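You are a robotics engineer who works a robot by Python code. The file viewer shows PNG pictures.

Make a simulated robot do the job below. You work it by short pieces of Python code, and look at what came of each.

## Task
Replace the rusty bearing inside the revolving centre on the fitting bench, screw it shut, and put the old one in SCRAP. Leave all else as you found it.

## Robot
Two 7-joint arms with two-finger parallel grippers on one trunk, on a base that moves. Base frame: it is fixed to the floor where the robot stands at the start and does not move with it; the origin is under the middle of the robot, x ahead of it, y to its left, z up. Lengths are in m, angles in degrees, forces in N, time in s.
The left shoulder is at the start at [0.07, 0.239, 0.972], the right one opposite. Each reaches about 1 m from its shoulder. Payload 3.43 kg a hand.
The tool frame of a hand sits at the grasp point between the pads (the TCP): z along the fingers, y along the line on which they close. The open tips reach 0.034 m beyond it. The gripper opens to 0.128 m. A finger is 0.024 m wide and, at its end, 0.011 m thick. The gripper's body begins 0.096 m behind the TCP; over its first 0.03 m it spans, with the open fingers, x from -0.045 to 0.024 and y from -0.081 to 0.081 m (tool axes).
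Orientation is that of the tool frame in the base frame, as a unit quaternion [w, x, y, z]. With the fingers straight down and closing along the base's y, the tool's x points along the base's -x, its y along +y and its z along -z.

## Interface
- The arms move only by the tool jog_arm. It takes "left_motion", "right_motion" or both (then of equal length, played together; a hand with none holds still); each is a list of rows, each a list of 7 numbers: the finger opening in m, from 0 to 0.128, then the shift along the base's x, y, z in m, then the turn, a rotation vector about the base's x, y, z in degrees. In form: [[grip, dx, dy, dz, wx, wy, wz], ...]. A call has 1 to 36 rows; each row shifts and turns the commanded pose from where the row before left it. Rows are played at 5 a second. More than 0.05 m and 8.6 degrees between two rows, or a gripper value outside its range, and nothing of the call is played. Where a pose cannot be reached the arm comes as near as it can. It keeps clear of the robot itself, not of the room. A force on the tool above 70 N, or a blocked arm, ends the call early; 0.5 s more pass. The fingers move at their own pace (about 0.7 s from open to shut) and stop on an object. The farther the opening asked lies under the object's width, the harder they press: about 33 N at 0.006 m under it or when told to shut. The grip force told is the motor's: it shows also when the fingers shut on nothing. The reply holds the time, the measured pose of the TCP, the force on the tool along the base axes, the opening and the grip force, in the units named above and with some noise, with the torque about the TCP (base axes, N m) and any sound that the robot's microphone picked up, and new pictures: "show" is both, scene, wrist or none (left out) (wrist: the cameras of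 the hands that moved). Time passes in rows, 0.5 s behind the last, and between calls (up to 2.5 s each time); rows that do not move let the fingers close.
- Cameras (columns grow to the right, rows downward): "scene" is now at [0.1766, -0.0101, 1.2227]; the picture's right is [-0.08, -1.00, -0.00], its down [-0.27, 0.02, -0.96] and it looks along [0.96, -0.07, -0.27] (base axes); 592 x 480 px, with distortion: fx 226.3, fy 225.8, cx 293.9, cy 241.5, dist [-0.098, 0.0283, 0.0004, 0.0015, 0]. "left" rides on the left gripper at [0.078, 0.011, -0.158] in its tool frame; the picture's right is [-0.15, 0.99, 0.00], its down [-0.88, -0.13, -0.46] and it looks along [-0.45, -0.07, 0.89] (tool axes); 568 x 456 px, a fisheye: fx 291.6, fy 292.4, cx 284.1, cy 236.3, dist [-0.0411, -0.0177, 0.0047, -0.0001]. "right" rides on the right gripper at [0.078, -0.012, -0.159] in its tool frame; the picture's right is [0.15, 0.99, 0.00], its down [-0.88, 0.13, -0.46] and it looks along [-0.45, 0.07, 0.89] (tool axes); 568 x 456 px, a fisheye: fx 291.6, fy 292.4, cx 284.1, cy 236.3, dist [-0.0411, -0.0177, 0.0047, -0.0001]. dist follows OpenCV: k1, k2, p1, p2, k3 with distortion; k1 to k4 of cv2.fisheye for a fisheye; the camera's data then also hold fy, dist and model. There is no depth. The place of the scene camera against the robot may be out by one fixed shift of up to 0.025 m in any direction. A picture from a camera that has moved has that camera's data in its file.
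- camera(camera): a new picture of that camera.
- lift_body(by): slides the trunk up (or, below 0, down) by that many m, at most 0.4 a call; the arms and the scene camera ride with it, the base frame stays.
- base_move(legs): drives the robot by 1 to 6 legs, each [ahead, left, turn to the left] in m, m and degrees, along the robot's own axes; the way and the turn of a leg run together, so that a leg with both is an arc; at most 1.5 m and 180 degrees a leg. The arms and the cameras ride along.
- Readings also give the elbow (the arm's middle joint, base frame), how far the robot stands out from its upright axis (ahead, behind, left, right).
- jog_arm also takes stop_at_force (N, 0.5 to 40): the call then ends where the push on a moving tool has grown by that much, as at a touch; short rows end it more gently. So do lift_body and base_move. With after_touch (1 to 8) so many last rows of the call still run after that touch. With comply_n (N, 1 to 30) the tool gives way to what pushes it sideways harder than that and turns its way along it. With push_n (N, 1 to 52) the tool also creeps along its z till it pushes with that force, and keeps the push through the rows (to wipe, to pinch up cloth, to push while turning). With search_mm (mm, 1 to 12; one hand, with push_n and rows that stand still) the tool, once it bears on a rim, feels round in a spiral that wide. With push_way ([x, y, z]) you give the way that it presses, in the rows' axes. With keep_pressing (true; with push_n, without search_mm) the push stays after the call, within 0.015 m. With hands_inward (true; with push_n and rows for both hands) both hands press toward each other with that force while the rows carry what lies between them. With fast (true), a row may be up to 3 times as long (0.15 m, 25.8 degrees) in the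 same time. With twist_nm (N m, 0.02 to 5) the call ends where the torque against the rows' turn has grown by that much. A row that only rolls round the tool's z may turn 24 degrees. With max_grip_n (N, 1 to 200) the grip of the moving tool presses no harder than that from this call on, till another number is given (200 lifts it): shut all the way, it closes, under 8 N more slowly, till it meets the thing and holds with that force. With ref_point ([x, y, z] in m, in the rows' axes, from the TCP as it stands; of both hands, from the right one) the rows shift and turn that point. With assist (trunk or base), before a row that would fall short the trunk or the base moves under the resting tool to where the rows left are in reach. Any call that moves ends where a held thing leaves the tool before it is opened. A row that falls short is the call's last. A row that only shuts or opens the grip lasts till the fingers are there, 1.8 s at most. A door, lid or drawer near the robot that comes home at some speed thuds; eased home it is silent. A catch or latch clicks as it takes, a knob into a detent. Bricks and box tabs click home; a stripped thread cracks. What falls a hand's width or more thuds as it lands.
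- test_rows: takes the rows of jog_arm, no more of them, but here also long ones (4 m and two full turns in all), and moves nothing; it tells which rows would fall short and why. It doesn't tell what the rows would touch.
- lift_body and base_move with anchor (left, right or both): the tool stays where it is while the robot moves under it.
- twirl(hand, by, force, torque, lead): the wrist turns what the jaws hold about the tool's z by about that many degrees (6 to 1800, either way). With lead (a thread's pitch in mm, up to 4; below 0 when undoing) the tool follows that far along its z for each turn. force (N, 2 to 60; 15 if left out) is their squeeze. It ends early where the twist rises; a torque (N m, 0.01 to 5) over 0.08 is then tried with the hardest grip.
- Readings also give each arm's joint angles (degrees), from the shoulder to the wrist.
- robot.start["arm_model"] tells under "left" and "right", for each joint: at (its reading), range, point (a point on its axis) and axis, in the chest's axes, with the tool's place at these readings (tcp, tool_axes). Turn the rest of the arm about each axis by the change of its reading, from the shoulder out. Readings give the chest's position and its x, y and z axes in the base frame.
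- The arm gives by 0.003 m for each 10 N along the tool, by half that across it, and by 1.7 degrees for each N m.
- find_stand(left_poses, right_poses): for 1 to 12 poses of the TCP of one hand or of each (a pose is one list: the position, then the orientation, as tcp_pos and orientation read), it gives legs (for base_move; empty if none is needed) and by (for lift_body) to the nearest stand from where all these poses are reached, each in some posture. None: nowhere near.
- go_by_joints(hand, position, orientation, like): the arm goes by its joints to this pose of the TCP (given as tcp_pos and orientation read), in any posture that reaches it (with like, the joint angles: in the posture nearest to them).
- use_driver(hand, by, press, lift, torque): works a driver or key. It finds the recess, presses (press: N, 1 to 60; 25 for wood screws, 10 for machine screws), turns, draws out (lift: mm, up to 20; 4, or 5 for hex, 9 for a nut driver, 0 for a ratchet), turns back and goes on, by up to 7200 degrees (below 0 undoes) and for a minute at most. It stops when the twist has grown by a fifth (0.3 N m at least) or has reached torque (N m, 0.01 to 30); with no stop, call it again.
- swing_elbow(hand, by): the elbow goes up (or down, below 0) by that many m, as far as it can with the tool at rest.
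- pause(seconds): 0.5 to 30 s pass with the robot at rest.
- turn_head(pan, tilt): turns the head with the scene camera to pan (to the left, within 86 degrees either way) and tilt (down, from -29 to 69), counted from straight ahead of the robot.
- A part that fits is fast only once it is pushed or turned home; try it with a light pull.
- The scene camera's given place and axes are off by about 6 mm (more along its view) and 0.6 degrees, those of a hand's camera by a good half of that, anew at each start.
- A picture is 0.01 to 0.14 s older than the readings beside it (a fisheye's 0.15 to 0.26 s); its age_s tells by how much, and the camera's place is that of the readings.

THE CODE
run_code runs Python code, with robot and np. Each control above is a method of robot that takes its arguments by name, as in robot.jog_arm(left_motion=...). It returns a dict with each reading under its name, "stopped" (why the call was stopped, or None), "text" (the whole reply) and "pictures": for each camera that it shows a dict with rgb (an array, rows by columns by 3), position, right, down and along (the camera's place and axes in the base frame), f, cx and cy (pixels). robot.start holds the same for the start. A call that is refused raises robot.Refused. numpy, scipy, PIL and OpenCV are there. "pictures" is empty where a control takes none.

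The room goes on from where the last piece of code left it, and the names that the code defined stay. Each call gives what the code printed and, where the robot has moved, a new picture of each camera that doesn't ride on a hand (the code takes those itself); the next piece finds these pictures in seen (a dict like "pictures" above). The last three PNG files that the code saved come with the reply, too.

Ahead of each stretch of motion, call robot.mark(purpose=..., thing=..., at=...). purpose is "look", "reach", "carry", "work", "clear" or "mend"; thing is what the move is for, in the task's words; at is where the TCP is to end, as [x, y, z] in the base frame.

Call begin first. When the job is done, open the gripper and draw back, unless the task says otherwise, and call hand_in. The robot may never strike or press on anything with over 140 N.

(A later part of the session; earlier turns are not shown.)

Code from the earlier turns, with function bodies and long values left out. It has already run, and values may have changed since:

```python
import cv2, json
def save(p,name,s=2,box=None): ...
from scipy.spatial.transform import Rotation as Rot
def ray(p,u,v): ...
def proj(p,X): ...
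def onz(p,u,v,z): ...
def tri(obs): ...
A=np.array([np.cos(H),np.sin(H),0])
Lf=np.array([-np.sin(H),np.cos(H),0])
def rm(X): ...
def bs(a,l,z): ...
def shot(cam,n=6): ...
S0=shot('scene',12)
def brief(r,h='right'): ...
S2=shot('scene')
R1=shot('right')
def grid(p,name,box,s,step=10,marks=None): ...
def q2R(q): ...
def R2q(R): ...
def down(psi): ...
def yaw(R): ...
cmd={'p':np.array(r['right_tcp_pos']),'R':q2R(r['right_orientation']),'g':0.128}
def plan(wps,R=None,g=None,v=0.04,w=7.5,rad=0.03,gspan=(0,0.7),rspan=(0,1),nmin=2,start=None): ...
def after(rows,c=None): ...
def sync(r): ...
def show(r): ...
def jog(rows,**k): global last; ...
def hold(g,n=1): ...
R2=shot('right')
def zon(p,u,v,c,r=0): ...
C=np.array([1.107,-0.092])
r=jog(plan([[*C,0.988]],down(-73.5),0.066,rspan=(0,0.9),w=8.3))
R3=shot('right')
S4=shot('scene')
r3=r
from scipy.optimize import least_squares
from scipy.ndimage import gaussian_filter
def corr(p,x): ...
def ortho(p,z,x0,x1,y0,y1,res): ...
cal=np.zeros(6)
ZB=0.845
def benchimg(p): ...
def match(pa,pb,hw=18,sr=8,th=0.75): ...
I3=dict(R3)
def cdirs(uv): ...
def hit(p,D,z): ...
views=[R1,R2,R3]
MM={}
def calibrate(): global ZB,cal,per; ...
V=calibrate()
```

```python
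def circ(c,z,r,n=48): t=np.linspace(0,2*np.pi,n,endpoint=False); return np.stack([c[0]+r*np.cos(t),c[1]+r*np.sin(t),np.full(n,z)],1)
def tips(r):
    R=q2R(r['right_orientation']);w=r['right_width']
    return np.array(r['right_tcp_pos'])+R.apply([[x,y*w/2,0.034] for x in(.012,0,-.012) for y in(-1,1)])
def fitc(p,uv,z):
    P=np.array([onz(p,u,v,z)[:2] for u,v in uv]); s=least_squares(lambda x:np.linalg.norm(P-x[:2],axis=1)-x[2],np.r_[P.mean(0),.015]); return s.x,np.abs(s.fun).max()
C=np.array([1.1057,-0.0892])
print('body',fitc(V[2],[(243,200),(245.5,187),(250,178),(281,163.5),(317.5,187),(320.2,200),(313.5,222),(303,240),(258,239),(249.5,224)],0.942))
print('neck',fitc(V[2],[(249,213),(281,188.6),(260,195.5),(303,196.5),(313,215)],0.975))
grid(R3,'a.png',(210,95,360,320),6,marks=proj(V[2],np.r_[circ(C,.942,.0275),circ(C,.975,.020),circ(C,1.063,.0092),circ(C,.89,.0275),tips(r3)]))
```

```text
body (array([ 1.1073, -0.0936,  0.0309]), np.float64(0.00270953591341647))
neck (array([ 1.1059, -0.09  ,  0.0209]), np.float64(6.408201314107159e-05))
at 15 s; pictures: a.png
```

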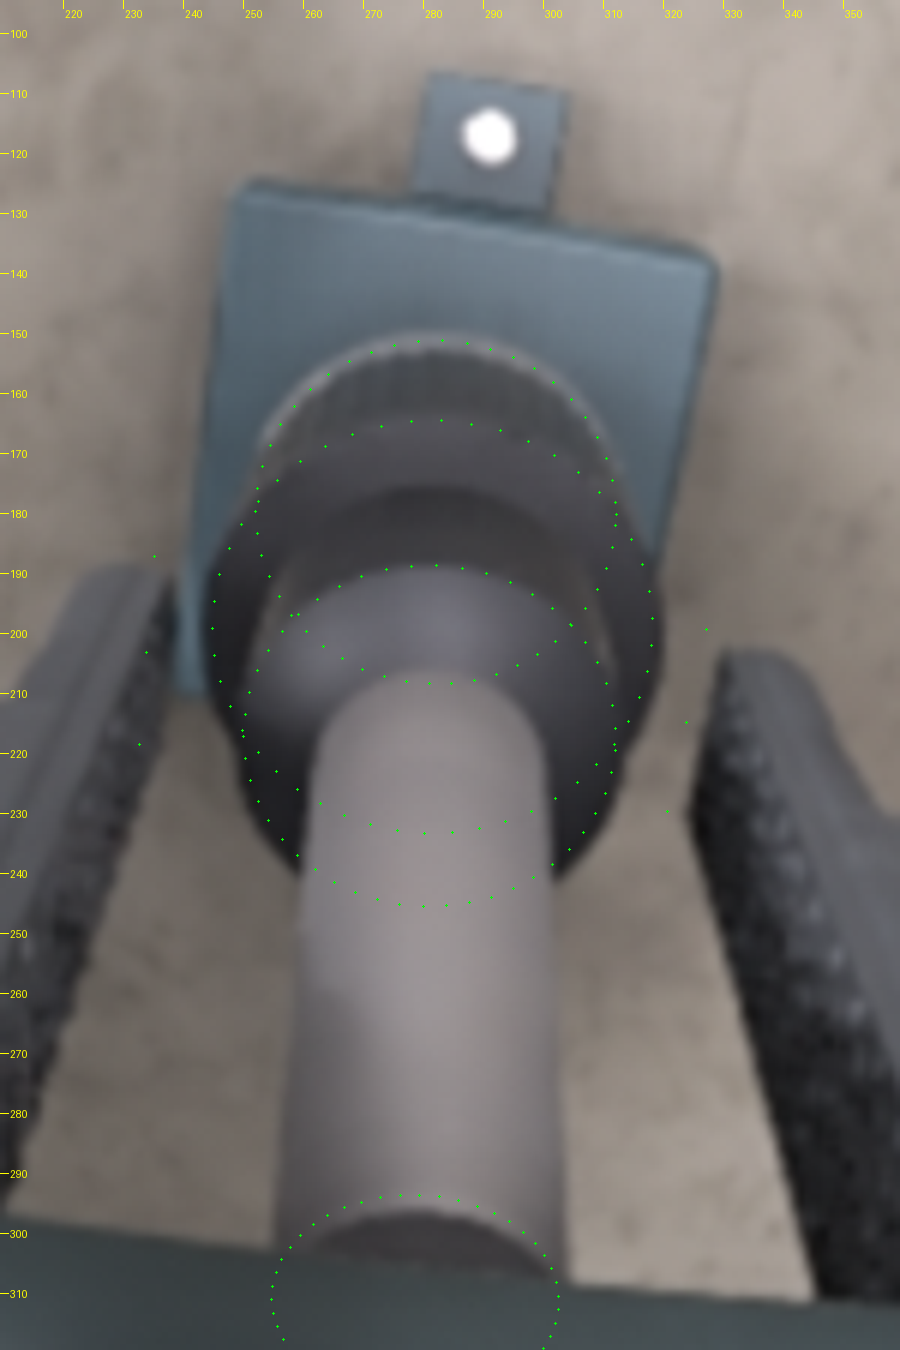

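```python
robot.mark(purpose='reach',thing='housing of the revolving centre',at=[1.105,-0.089,0.984])
r=jog([[0.056,-0.0003,0.0024,-0.004,0,0,0]]+hold(0.050,1)+hold(0.034,1)+hold(0.034,3))
R4=shot('right'); r4=r
grid(R4,'a.png',(210,95,360,320),6,marks=proj(corr(R4,cal),np.r_[circ(C,.942,.0275),circ(C,.975,.020),circ(C,1.063,.0092),tips(r4)]))
print(r['text'])
```

```text
t 17.1 stop None | p [1.1052, -0.0908, 0.9843] cmd [ 1.1067 -0.0896  0.984 ] yaw -73.3 z [-0.0068 -0.0024] | F [0.9, -0.6, 0.3] T [-0.02, 0.36, 0.02] w 0.0418 gf 32.9 | q [128.9, 96.2, -120.2, 130.1, -87.3, 99.1, -34.7] elb [ 0.8169 -0.656   1.1672] chest [0.5209, 0.1017, 1.191] ["right joints allow a turn about the tool's z of: [200.0, -130.0]"] {'right_mean force': [0.54, -0.23, 0.66]}
t: 17.1
left_tcp_pos: [0.7449, 0.3814, 1.412]
left_orientation: [-0.002, -0.315, 0.949, 0.001]
left_contact_force: [0.2, 0.5, -0.3]
left_mean force: [0.18, -0.08, 0.09]
left_torque: [0.01, 0.02, 0.0]
left_width: 0.128
left_grip_force: 0.1
left_joint angles: [134.4, 24.2, -69.0, 98.3, -38.6, 115.2, -85.5]
left_elbow: [0.568, 0.6197, 1.4843]
right_tcp_pos: [1.1052, -0.0908, 0.9843]
right_orientation: [-0.002, 0.597, 0.802, -0.003]
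right_contact_force: [0.9, -0.6, 0.3]
right_mean force: [0.54, -0.23, 0.66]
right_torque: [-0.02, 0.36, 0.02]
right_width: 0.0418
right_grip_force: 32.9
right_joint angles: [128.9, 96.2, -120.2, 130.1, -87.3, 99.1, -34.7]
right_elbow: [0.9696, -0.397, 1.1672]
right joints allow a turn about the tool's z of: [200.0, -130.0]
trunk travel left (down, up): [-0.672, 0.268]
robot x, y, heading: [0.5165, 0.1002, 36.7]
stands out: [0.433, 0.299, 0.463, 0.746]
chest position: [0.5209, 0.1017, 1.191]
chest axes: [[0.8021, 0.5972, -0.0024], [-0.5972, 0.8021, 0.0016], [0.0028, 0.0002, 1.0]]
head pan, tilt: [-50.1, 46.9]
at 17 s; pictures: scene, a.png
```

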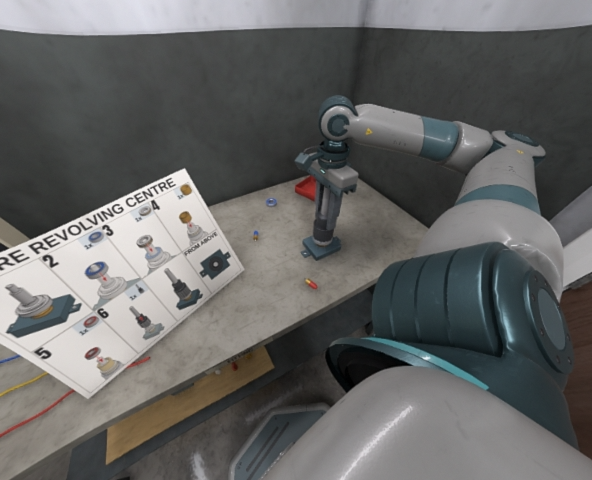

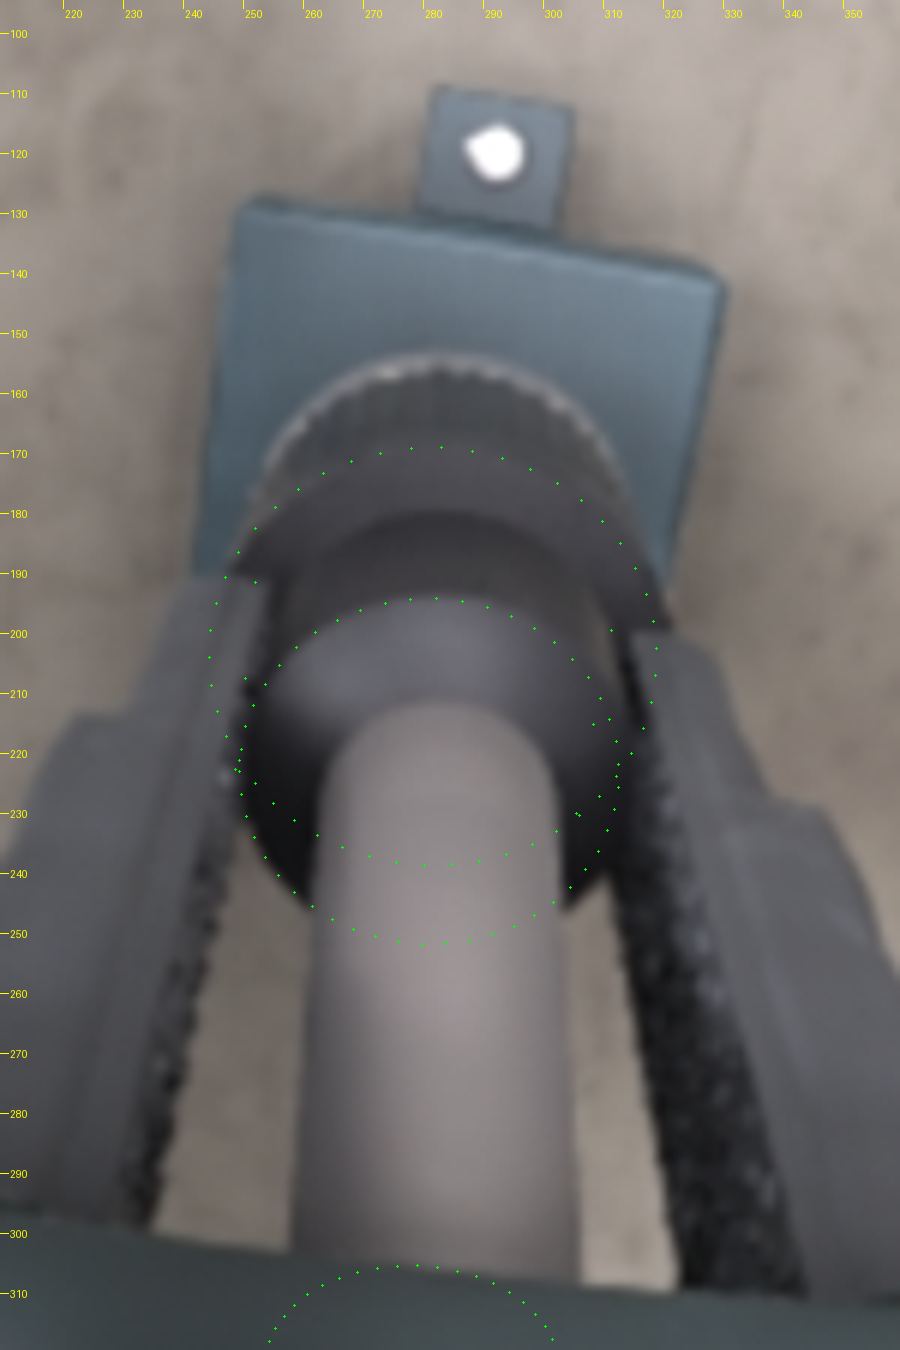

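```python
robot.mark(purpose='work',thing='housing of the revolving centre',at=[1.105,-0.090,0.990])
r=robot.twirl(hand='right',by=-1080,force=33,torque=2.5,lead=-2); sync(r); last=r; show(r)
R5=shot('right'); r5=r; S5=shot('scene')
save(R5,'a.png',2); grid(S5,'b.png',(280,120,380,270),7)
```

```text
t 64.0 stop None | p [1.1056, -0.087, 0.9911] cmd [ 1.1056 -0.087   0.9911] yaw -73.5 z [-0.0184 -0.0112] | F [-0.2, -0.5, 0.4] T [-0.01, 0.0, -0.04] w 0.0637 gf 0.1 | q [38.5, 97.7, -36.4, 129.6, -83.3, 88.9, -35.1] elb [ 0.8179 -0.6511  1.2359] chest [0.5209, 0.1018, 1.1911] ['fingers rolled: -1080.0', 'strokes: 8'] {'right_mean force': [0.06, -0.12, -1.87]}
at 64 s; pictures: scene, a.png, b.png
```

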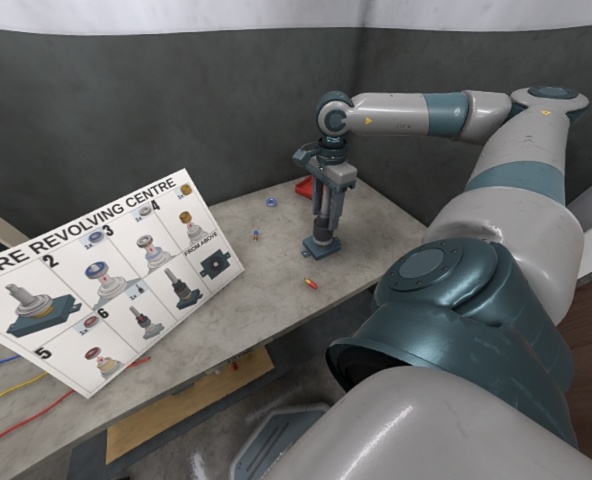

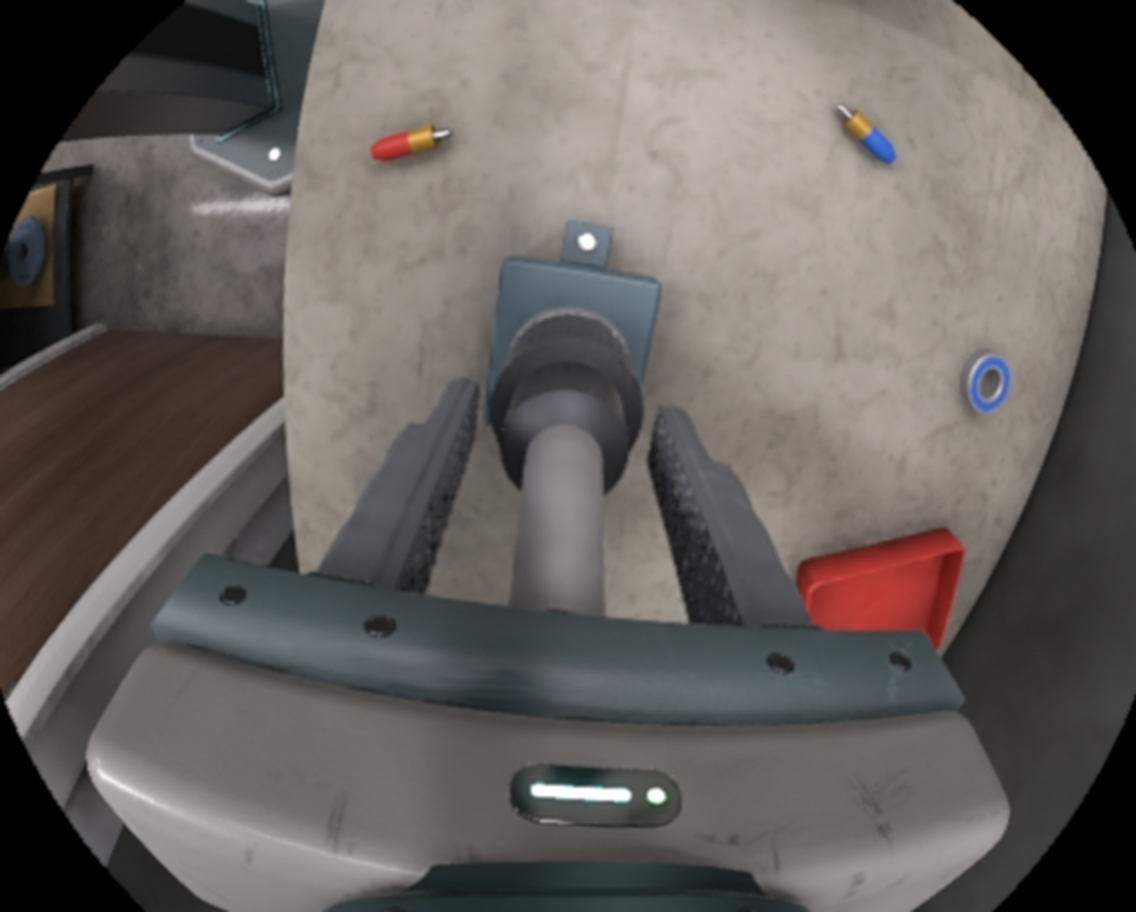

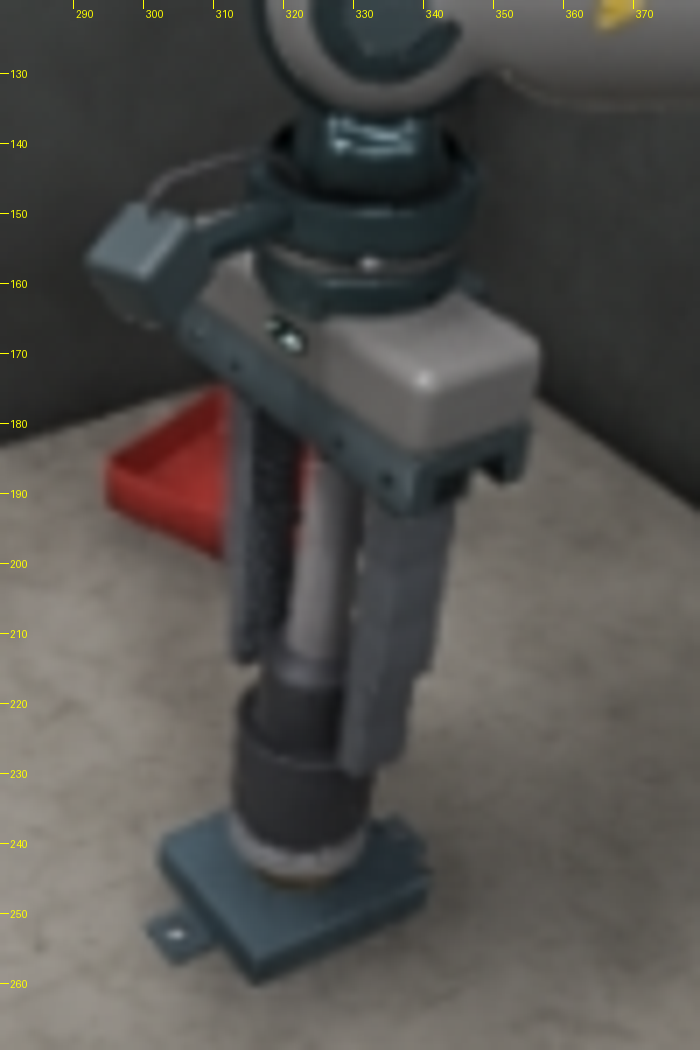

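```python
views.append(R5); V=calibrate(); print(per)
C=(onz(V[1],316.4,153.8,ZB+.004)+onz(V[1],244.3,143.2,ZB+.004))[:2]/2; print(C)
dz=0.0045
grid(R5,'a.png',(210,95,360,320),6,marks=proj(V[3],np.r_[circ(C,.942+dz,.028),circ(C,.977+dz,.021),circ(C,1.064+dz,.0092),tips(r5)]))
a=np.hstack([S4['rgb'][195:262,300:345],S5['rgb'][195:262,300:345]]); save(a,'b.png',14)
print(r['text'])
```

```text
{(0, 1): 328, (0, 2): 128, (1, 2): 101, (0, 3): 136, (1, 3): 106, (2, 3): 186} cal [ 0.0007 -0.0015 -0.0005 -0.0036  0.0015  0.0055] ZB 0.8460352050278425 sd [0.0003 0.0014 0.0027 0.0008 0.0013 0.0023 0.003 ] rms 0.37889073522219535
[[-0.0002 -0.0001 -0.      0.0008 -0.0001 -0.002 ]
 [ 0.0003  0.0001 -0.0002 -0.0001  0.0011  0.    ]
 [ 0.0003  0.0004  0.002   0.0007 -0.0015  0.0009]
 [-0.0004 -0.0004 -0.0019 -0.0015  0.0006  0.0013]]
[ 1.1057 -0.0901]
t: 64.0
left_tcp_pos: [0.7449, 0.3815, 1.4119]
left_orientation: [-0.002, -0.315, 0.949, 0.001]
left_contact_force: [0.3, 0.2, 0.5]
left_mean force: [-0.01, 0.12, 0.1]
left_torque: [-0.01, 0.02, 0.02]
left_width: 0.128
left_grip_force: 0.0
left_joint angles: [134.4, 24.2, -69.0, 98.3, -38.6, 115.2, -85.5]
left_elbow: [0.5647, 0.6174, 1.4843]
right_tcp_pos: [1.1056, -0.087, 0.9911]
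right_orientation: [-0.004, 0.598, 0.801, -0.01]
right_contact_force: [-0.2, -0.5, 0.4]
right_mean force: [0.06, -0.12, -1.87]
right_torque: [-0.01, 0.0, -0.04]
right_width: 0.0637
right_grip_force: 0.1
right_joint angles: [38.5, 97.7, -36.4, 129.6, -83.3, 88.9, -35.1]
right_elbow: [0.9691, -0.392, 1.2359]
trunk travel left (down, up): [-0.672, 0.268]
robot x, y, heading: [0.5165, 0.1002, 36.7]
stands out: [0.433, 0.299, 0.463, 0.746]
chest position: [0.5209, 0.1018, 1.1911]
chest axes: [[0.802, 0.5973, -0.0024], [-0.5973, 0.8021, 0.0015], [0.0028, 0.0003, 1.0]]
head pan, tilt: [-50.1, 46.9]
fingers rolled: -1080.0
strokes: 8
at 64 s; pictures: a.png, b.png
```

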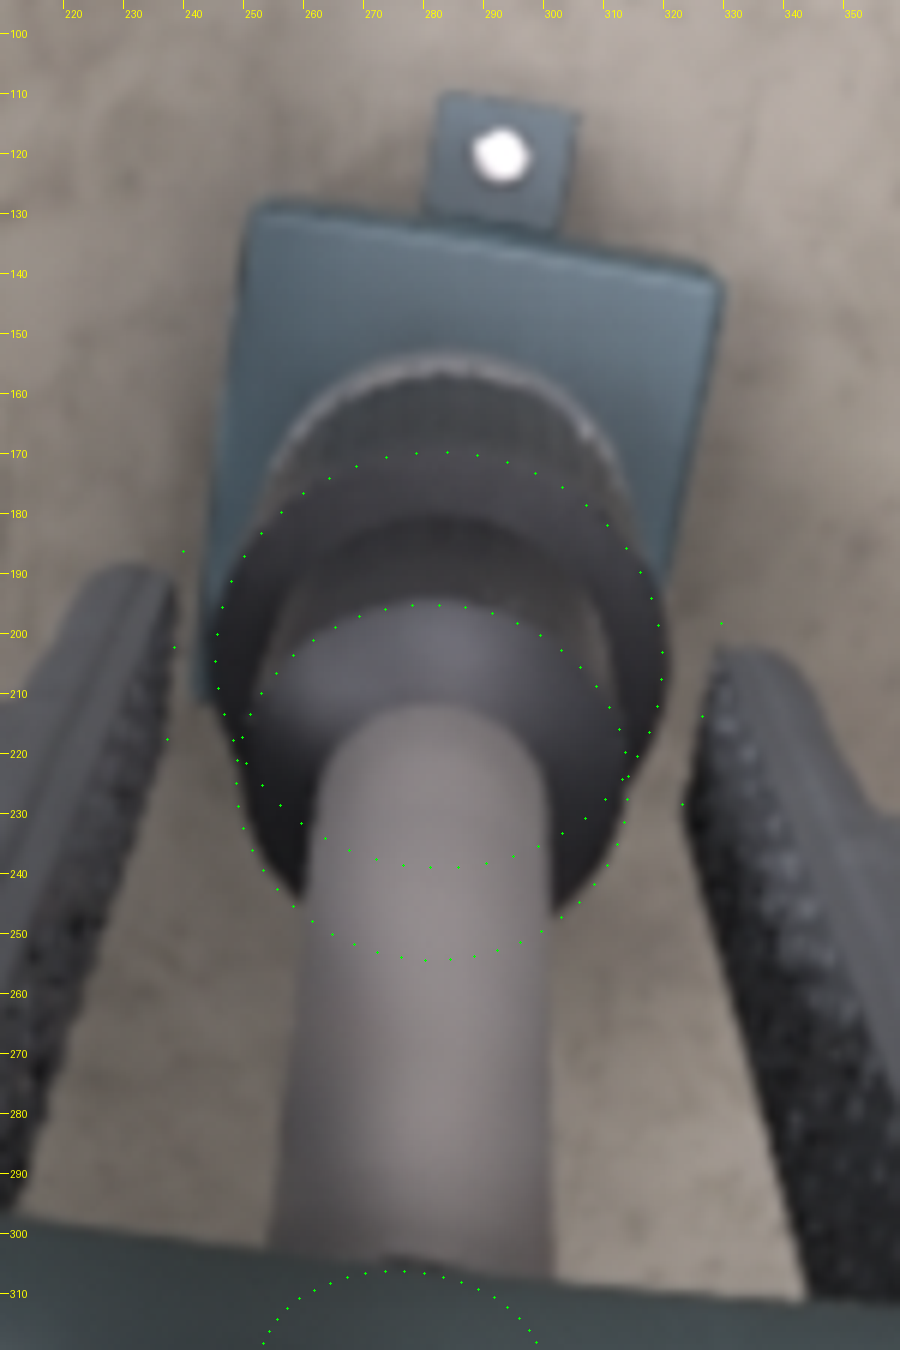

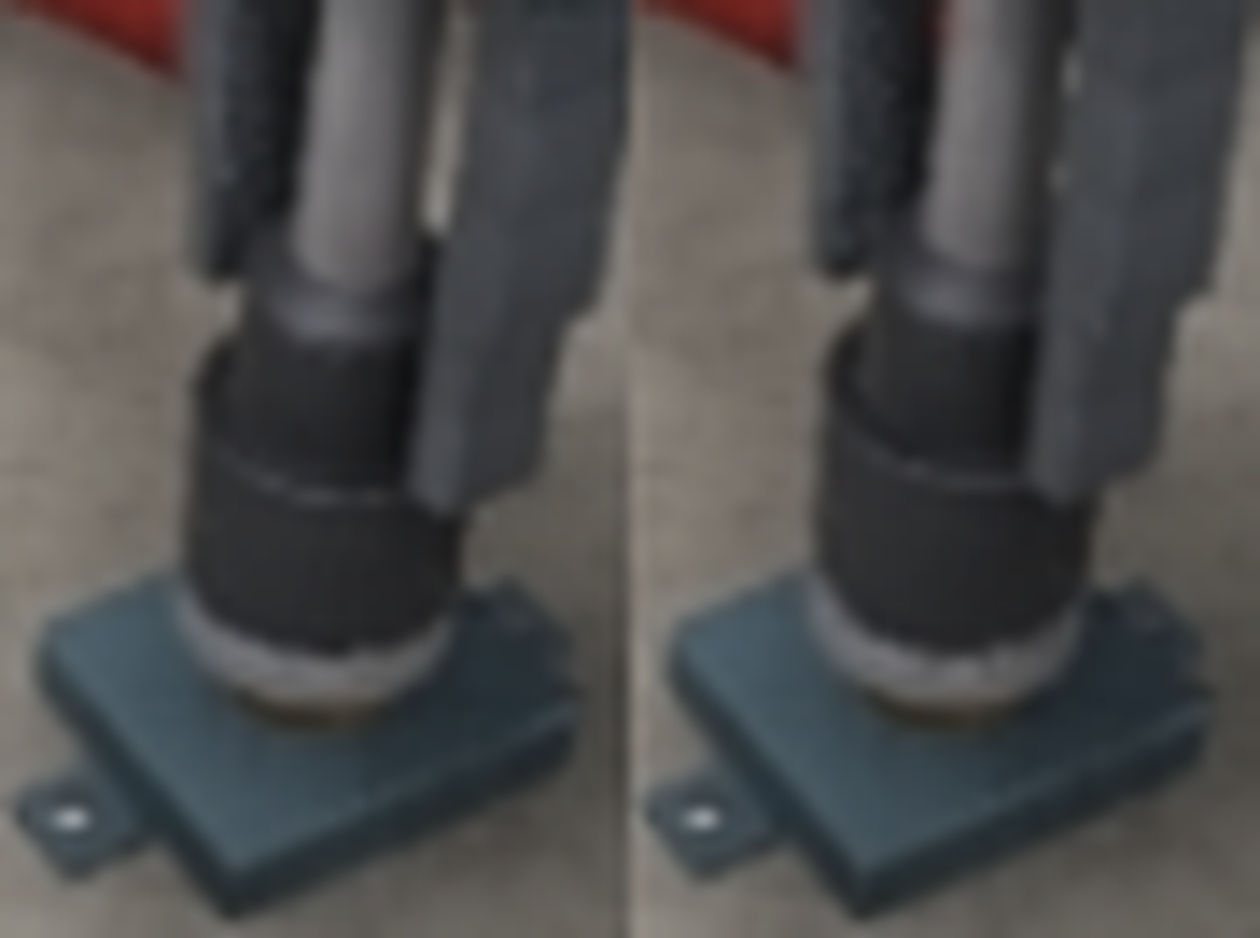

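```python
rv=(down(-73.5)*cmd['R'].inv()).as_rotvec(degrees=True); print(rv)
robot.mark(purpose='work',thing='housing of the revolving centre',at=[1.105,-0.088,0.997])
r=jog([[0.05,-0.0005,-0.001,-0.002,*rv]]+hold(0.034,3))
r=jog([[0.034,0,0,0.002,0,0,0]]*4+hold(0.034,2),stop_at_force=14)
```

```text
[ 0.6441 -1.0533 -0.0124]
t 65.0 stop None | p [1.1056, -0.0891, 0.9899] cmd [ 1.1051 -0.088   0.9891] yaw -73.4 z [-0.0016  0.0012] | F [1.1, -0.2, 4.4] T [0.0, 0.16, -0.02] w 0.0417 gf 26.8 | q [38.5, 99.2, -37.5, 130.3, -83.6, 86.3, -35.4] elb [ 0.8107 -0.6551  1.2476] chest [0.5206, 0.1019, 1.191] ["right joints allow a turn about the tool's z of: [210.0, -130.0]"] {'right_mean force': [0.81, 0.15, 4.58]}
t 66.5 stop None | p [1.1051, -0.0907, 0.9943] cmd [ 1.1051 -0.088   0.9971] yaw -73.6 z [0.0028 0.0004] | F [-0.4, 0.4, -7.5] T [0.0, -0.01, 0.03] w 0.0417 gf 26.2 | q [38.7, 99.4, -37.0, 130.6, -83.3, 86.7, -35.3] elb [ 0.8078 -0.658   1.248 ] chest [0.5209, 0.1005, 1.1926] ["right joints allow a turn about the tool's z of: [210.0, -130.0]"] {'right_mean force': [-0.28, 0.16, -7.65]}
at 66 s; pictures: scene
```

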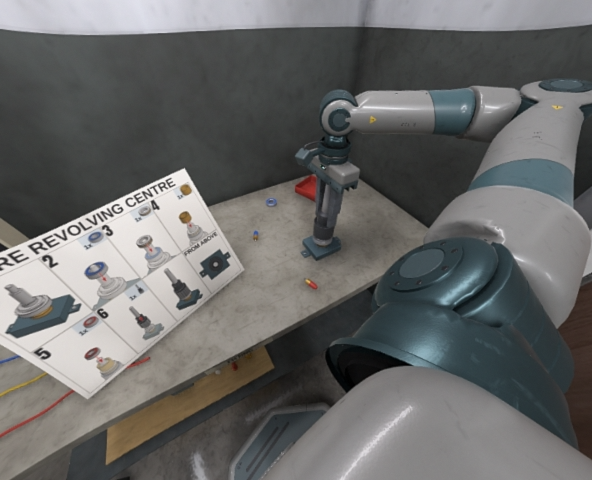

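```python
S6=shot('scene'); R6=shot('right')
a=np.hstack([S4['rgb'][195:262,300:345],S5['rgb'][195:262,300:345],S6['rgb'][195:262,300:345]]); save(a,'b.png',11)
grid(R6,'a.png',(210,95,360,320),5)
```

```text
at 66 s; pictures: b.png, a.png
```

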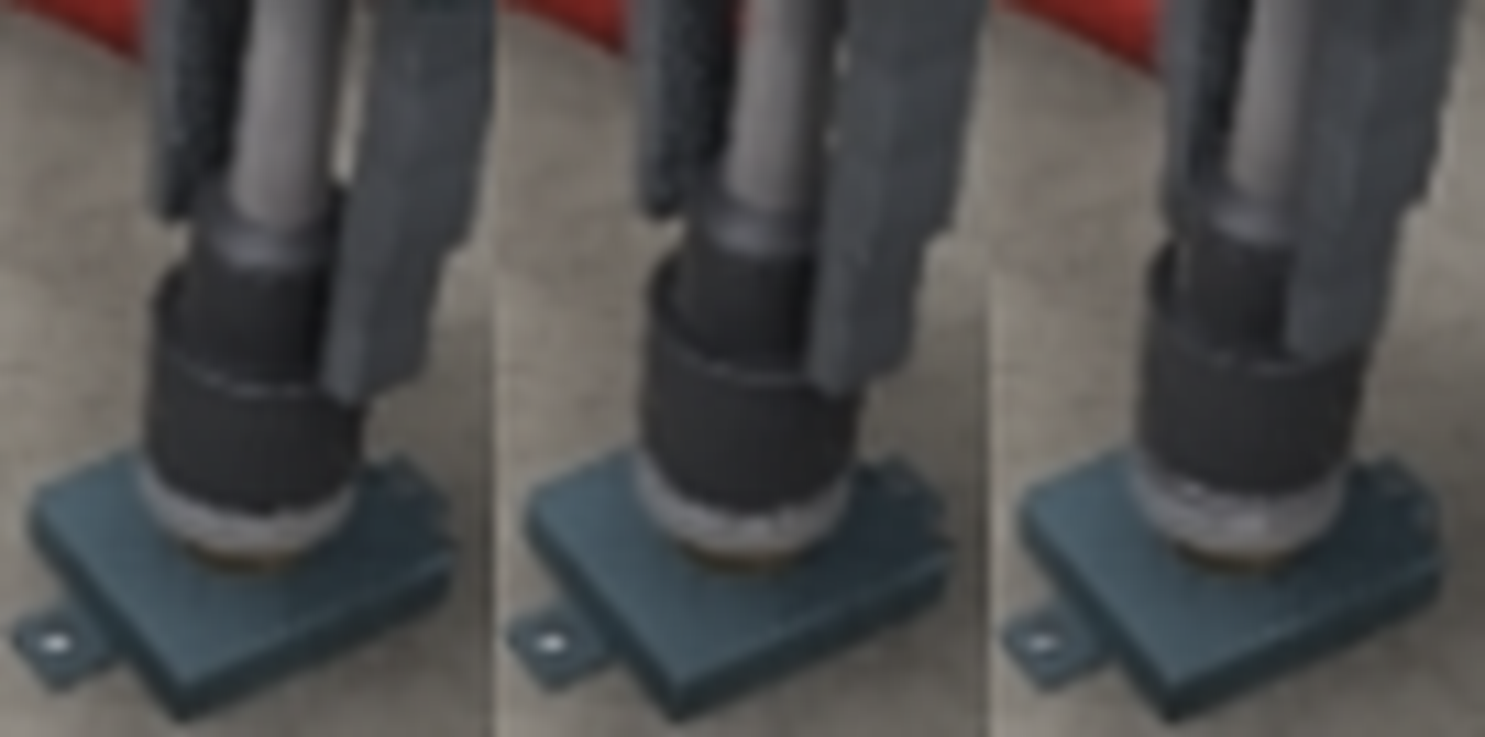

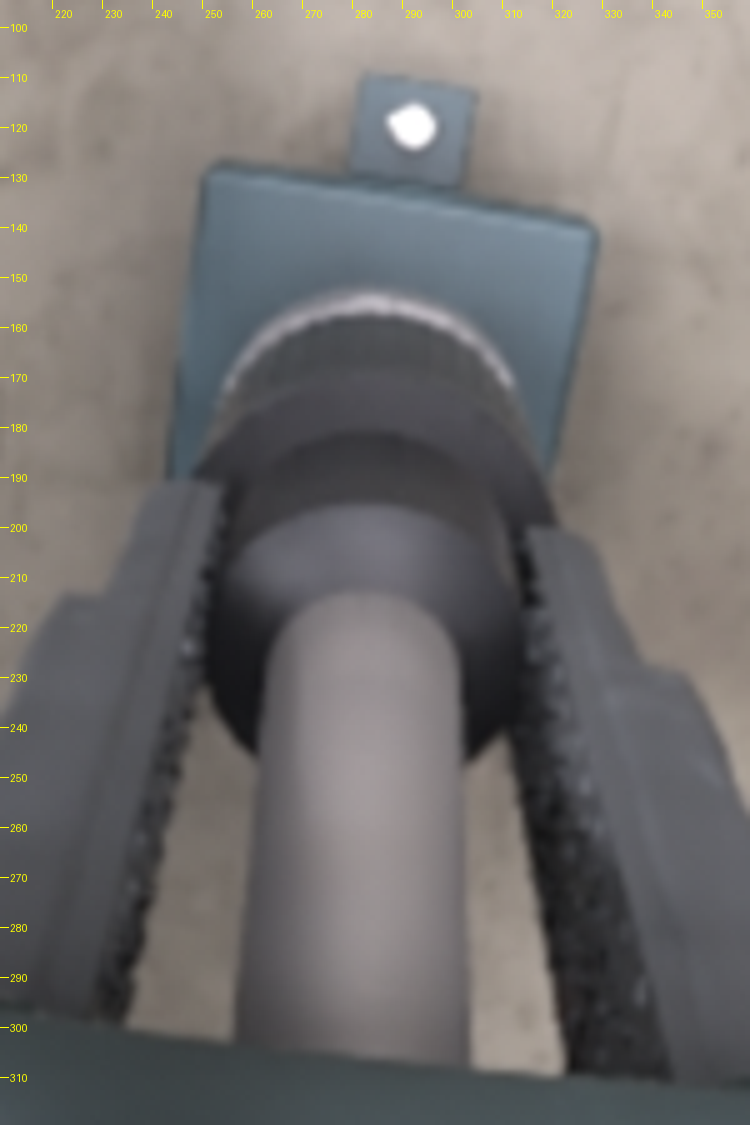

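```python
PH=bs(1.05,-0.262,0)[:2]; print(PH)
H_off=dict(p=np.array(last['right_tcp_pos']),cmd=dict(cmd))
robot.mark(purpose='carry',thing='housing of the revolving centre',at=[*PH,0.937])
r=jog([[0.03,0,0,0.005,0,0,0]]*17,stop_at_force=12)
S7=shot('scene'); R7=shot('right'); r7=r
grid(S7,'b.png',(285,160,365,270),10); save(R7,'a.png',2)
```

```text
[1.0812 0.047 ]
t 70.5 stop None | p [1.1056, -0.0899, 1.0829] cmd [ 1.1051 -0.088   1.0821] yaw -73.6 z [0.0028 0.0004] | F [1.0, 0.4, -8.0] T [-0.01, 0.0, 0.02] w 0.0413 gf 33.1 | q [43.2, 95.3, -22.7, 127.2, -74.4, 103.7, -33.7] elb [ 0.8228 -0.654   1.2306] chest [0.5211, 0.1005, 1.1926] ["right joints allow a turn about the tool's z of: [210.0, -130.0]"] {}
at 70 s; pictures: scene, b.png, a.png
```

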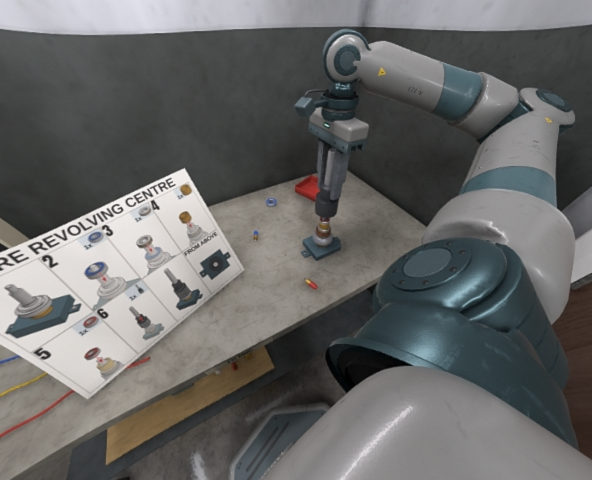

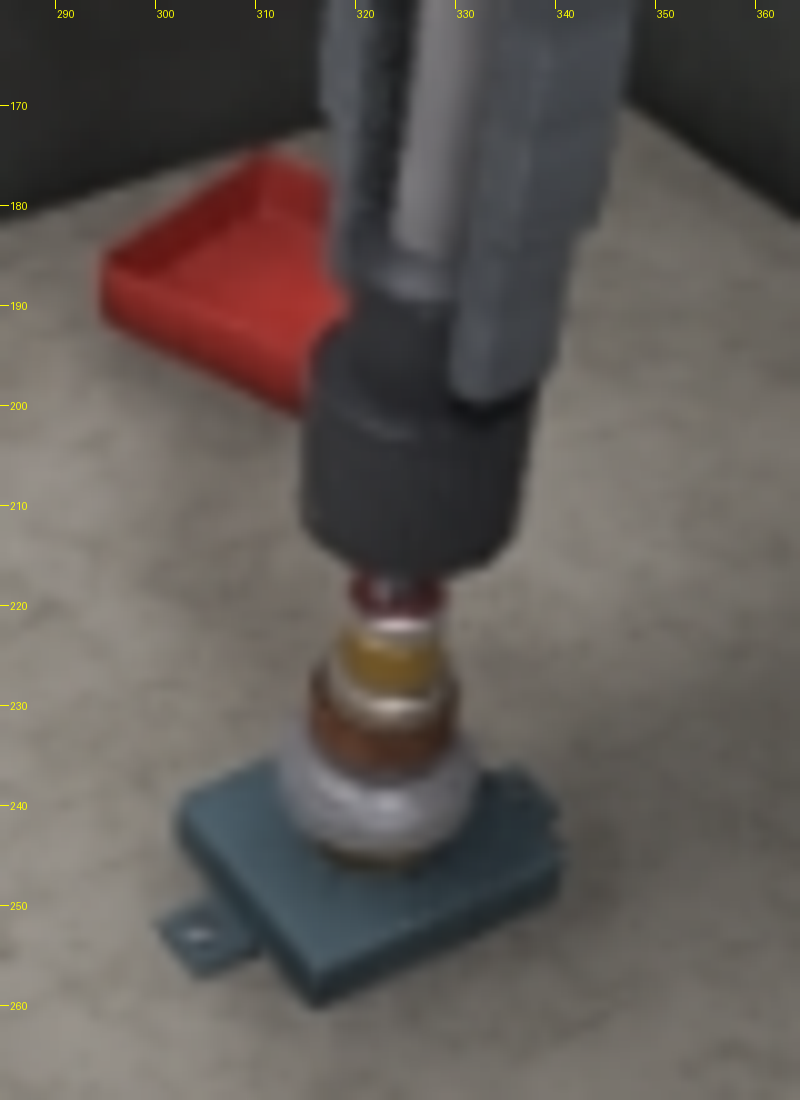

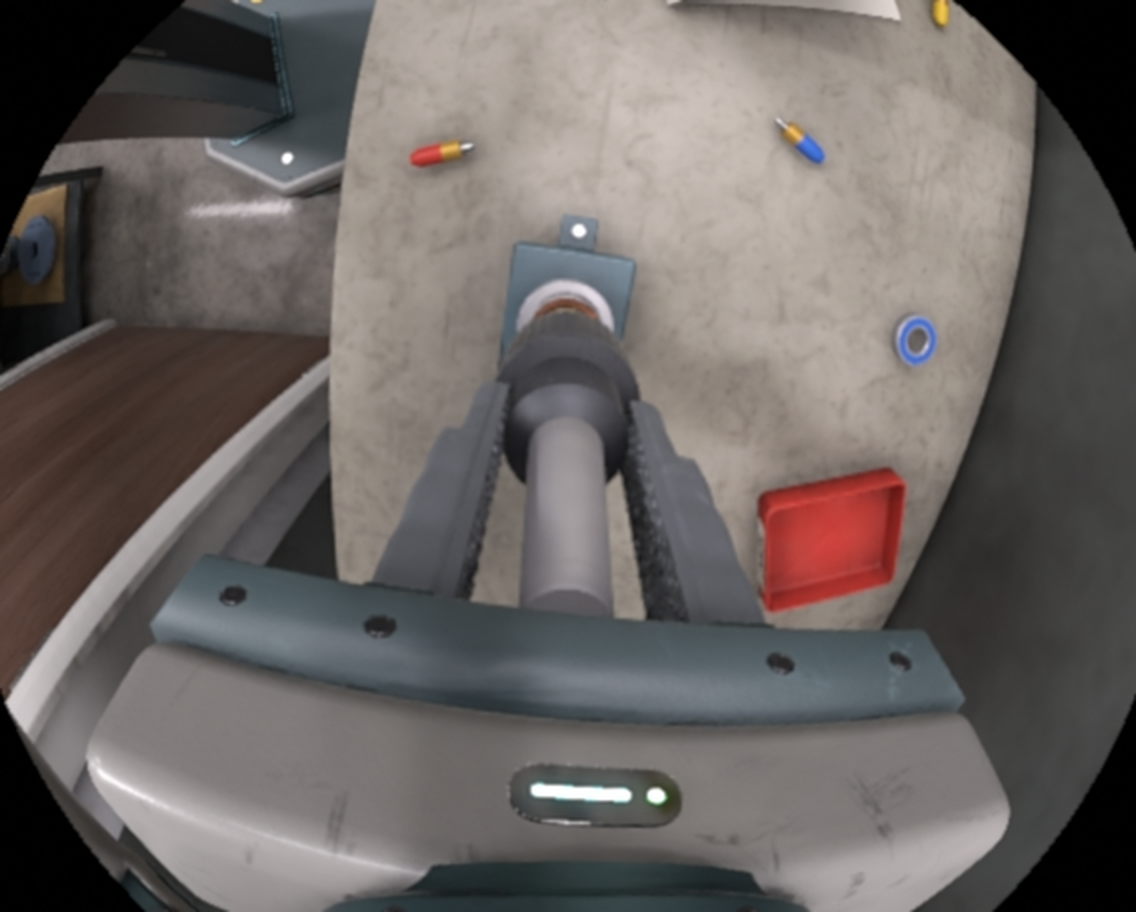

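```python
p0=cmd['p'].copy()
r=jog(plan([[p0[0],p0[1],1.10],[*PH,1.09],[*PH,0.958]],rad=0.04,v=0.035))
r=jog([[0.03,0,0,-0.003,0,0,0]]*10,stop_at_force=6)
R8=shot('right'); S8=shot('scene')
a=np.hstack([x['rgb'][140:320,220:345] for x in(R6,R7,R8)]); save(a,'a.png',4)
```

```text
t 73.3 stop None | p [1.0812, 0.0448, 0.9559] cmd [1.0812 0.047  0.958 ] yaw -73.6 z [0.0028 0.0004] | F [0.1, 0.0, -8.3] T [0.0, -0.01, -0.02] w 0.0413 gf 32.6 | q [66.3, 74.0, -62.3, 133.5, -91.7, 97.8, -12.0] elb [ 0.9441 -0.5813  1.1517] chest [0.521, 0.1006, 1.1949] ["right joints allow a turn about the tool's z of: [180.0, -160.0]"] {}
t 75.5 stop stopped in row 8 (right hand): the force on the tool changed by as much as was asked; the commanded pose now lies on the row's line, as far along as the tool got | p [1.0814, 0.0465, 0.94] cmd [1.0814 0.0465 0.94  ] yaw -73.6 z [0.0028 0.0004] | F [0.0, 0.4, -8.3] T [0.0, 0.01, -0.01] w 0.0413 gf 33.4 | q [64.3, 74.0, -63.0, 133.3, -93.9, 96.2, -12.5] elb [ 0.9437 -0.5815  1.1453] chest [0.5213, 0.1006, 1.1948] ["right joints allow a turn about the tool's z of: [180.0, -160.0]", "stopped in row 8 (right hand): the force on the tool changed by as much as was asked; the commanded pose now lies on the row's line, as far along as the tool got"] {}
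at 75 s; pictures: scene, a.png
```

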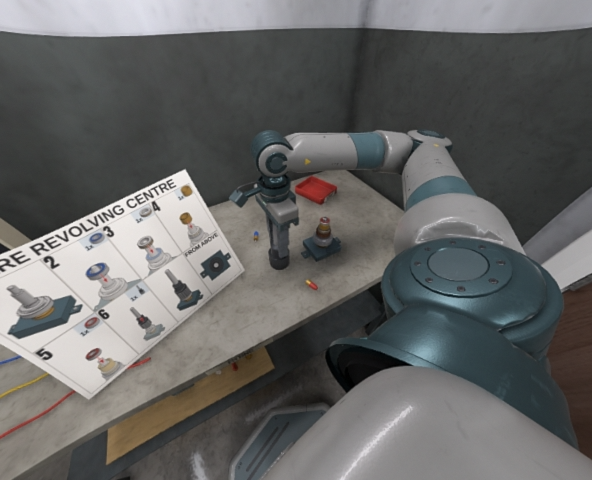

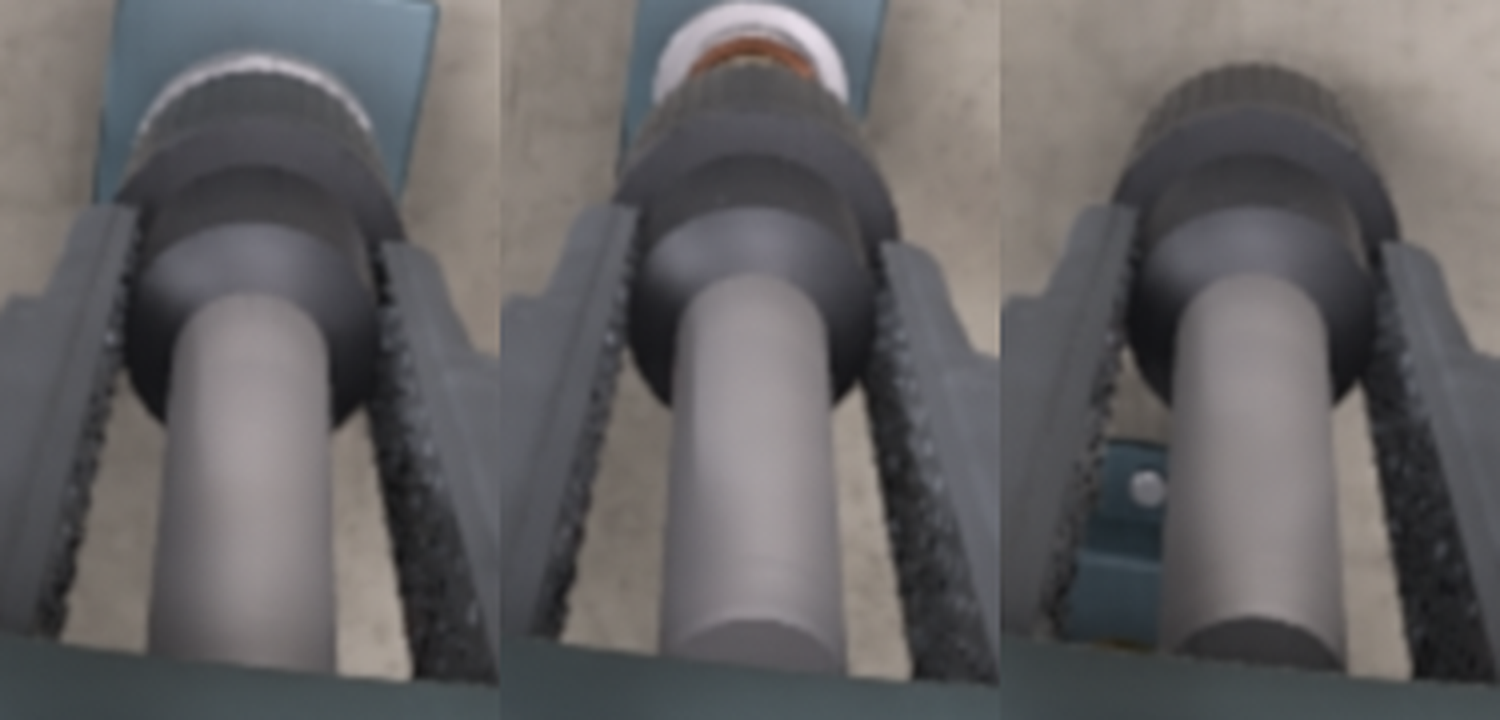

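```python
r=jog([[0.03,0,0,-0.0015,0,0,0]]*2)
H_park=dict(p=np.array(r['right_tcp_pos']),cmd=dict(cmd))
if r['right_contact_force'][2]>-6:
    robot.mark(purpose='clear',thing='housing of the revolving centre',at=[*PH,1.07])
    rows=hold(0.064,1); c=after(rows)
    r=jog(rows)
    R9=shot('right')
    robot.mark(purpose='reach',thing='red bearing',at=[*C,1.02])
    r=jog(plan([[*cmd['p'][:2],1.085],[C[0],C[1]+0.002,1.075],[C[0],C[1]+0.002,1.02]],g=0.046,gspan=(0.5,0.9),rad=0.035))
    R10=shot('right'); S10=shot('scene'); r10=r
    save(R10,'a.png',2); grid(R10,'c.png',(225,115,345,245),8); grid(S10,'b.png',(295,180,355,265),12,5)
```

```text
t 76.1 stop None | p [1.0805, 0.0462, 0.9417] cmd [1.0814 0.0465 0.937 ] yaw -73.6 z [ 0.0044 -0.0008] | F [2.1, -1.0, -1.1] T [-0.05, 0.04, 0.02] w 0.0413 gf 33.2 | q [64.2, 74.1, -63.0, 133.4, -94.0, 96.1, -12.4] elb [ 0.9385 -0.5803  1.1459] chest [0.5206, 0.1007, 1.1951] ["right joints allow a turn about the tool's z of: [180.0, -160.0]"] {}
t 77.2 stop None | p [1.0806, 0.0464, 0.9414] cmd [1.0814 0.0465 0.937 ] yaw -73.6 z [0. 0.] | F [-0.3, 0.6, -0.1] T [0.02, 0.01, -0.03] w 0.0635 gf 0.2 | q [64.1, 74.0, -63.0, 133.2, -93.8, 96.1, -12.6] elb [ 0.941  -0.5832  1.1477] chest [0.5205, 0.1007, 1.195] ["right joints allow a turn about the tool's z of: [180.0, -160.0]"] {'right_mean force': [0.09, -0.13, -2.0]}
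t 79.9 stop None | p [1.1065, -0.0876, 1.0221] cmd [ 1.1057 -0.0881  1.02  ] yaw -73.3 z [-0.0012 -0.0016] | F [0.8, 0.3, -0.8] T [-0.01, 0.01, 0.0] w 0.0456 gf 0.1 | q [72.2, 94.9, -61.5, 129.6, -82.1, 97.3, -34.4] elb [ 0.8208 -0.6542  1.2129] chest [0.5207, 0.1009, 1.1952] ["right joints allow a turn about the tool's z of: [200.0, -130.0]"] {}
at 80 s; pictures: scene, a.png, c.png, b.png
```

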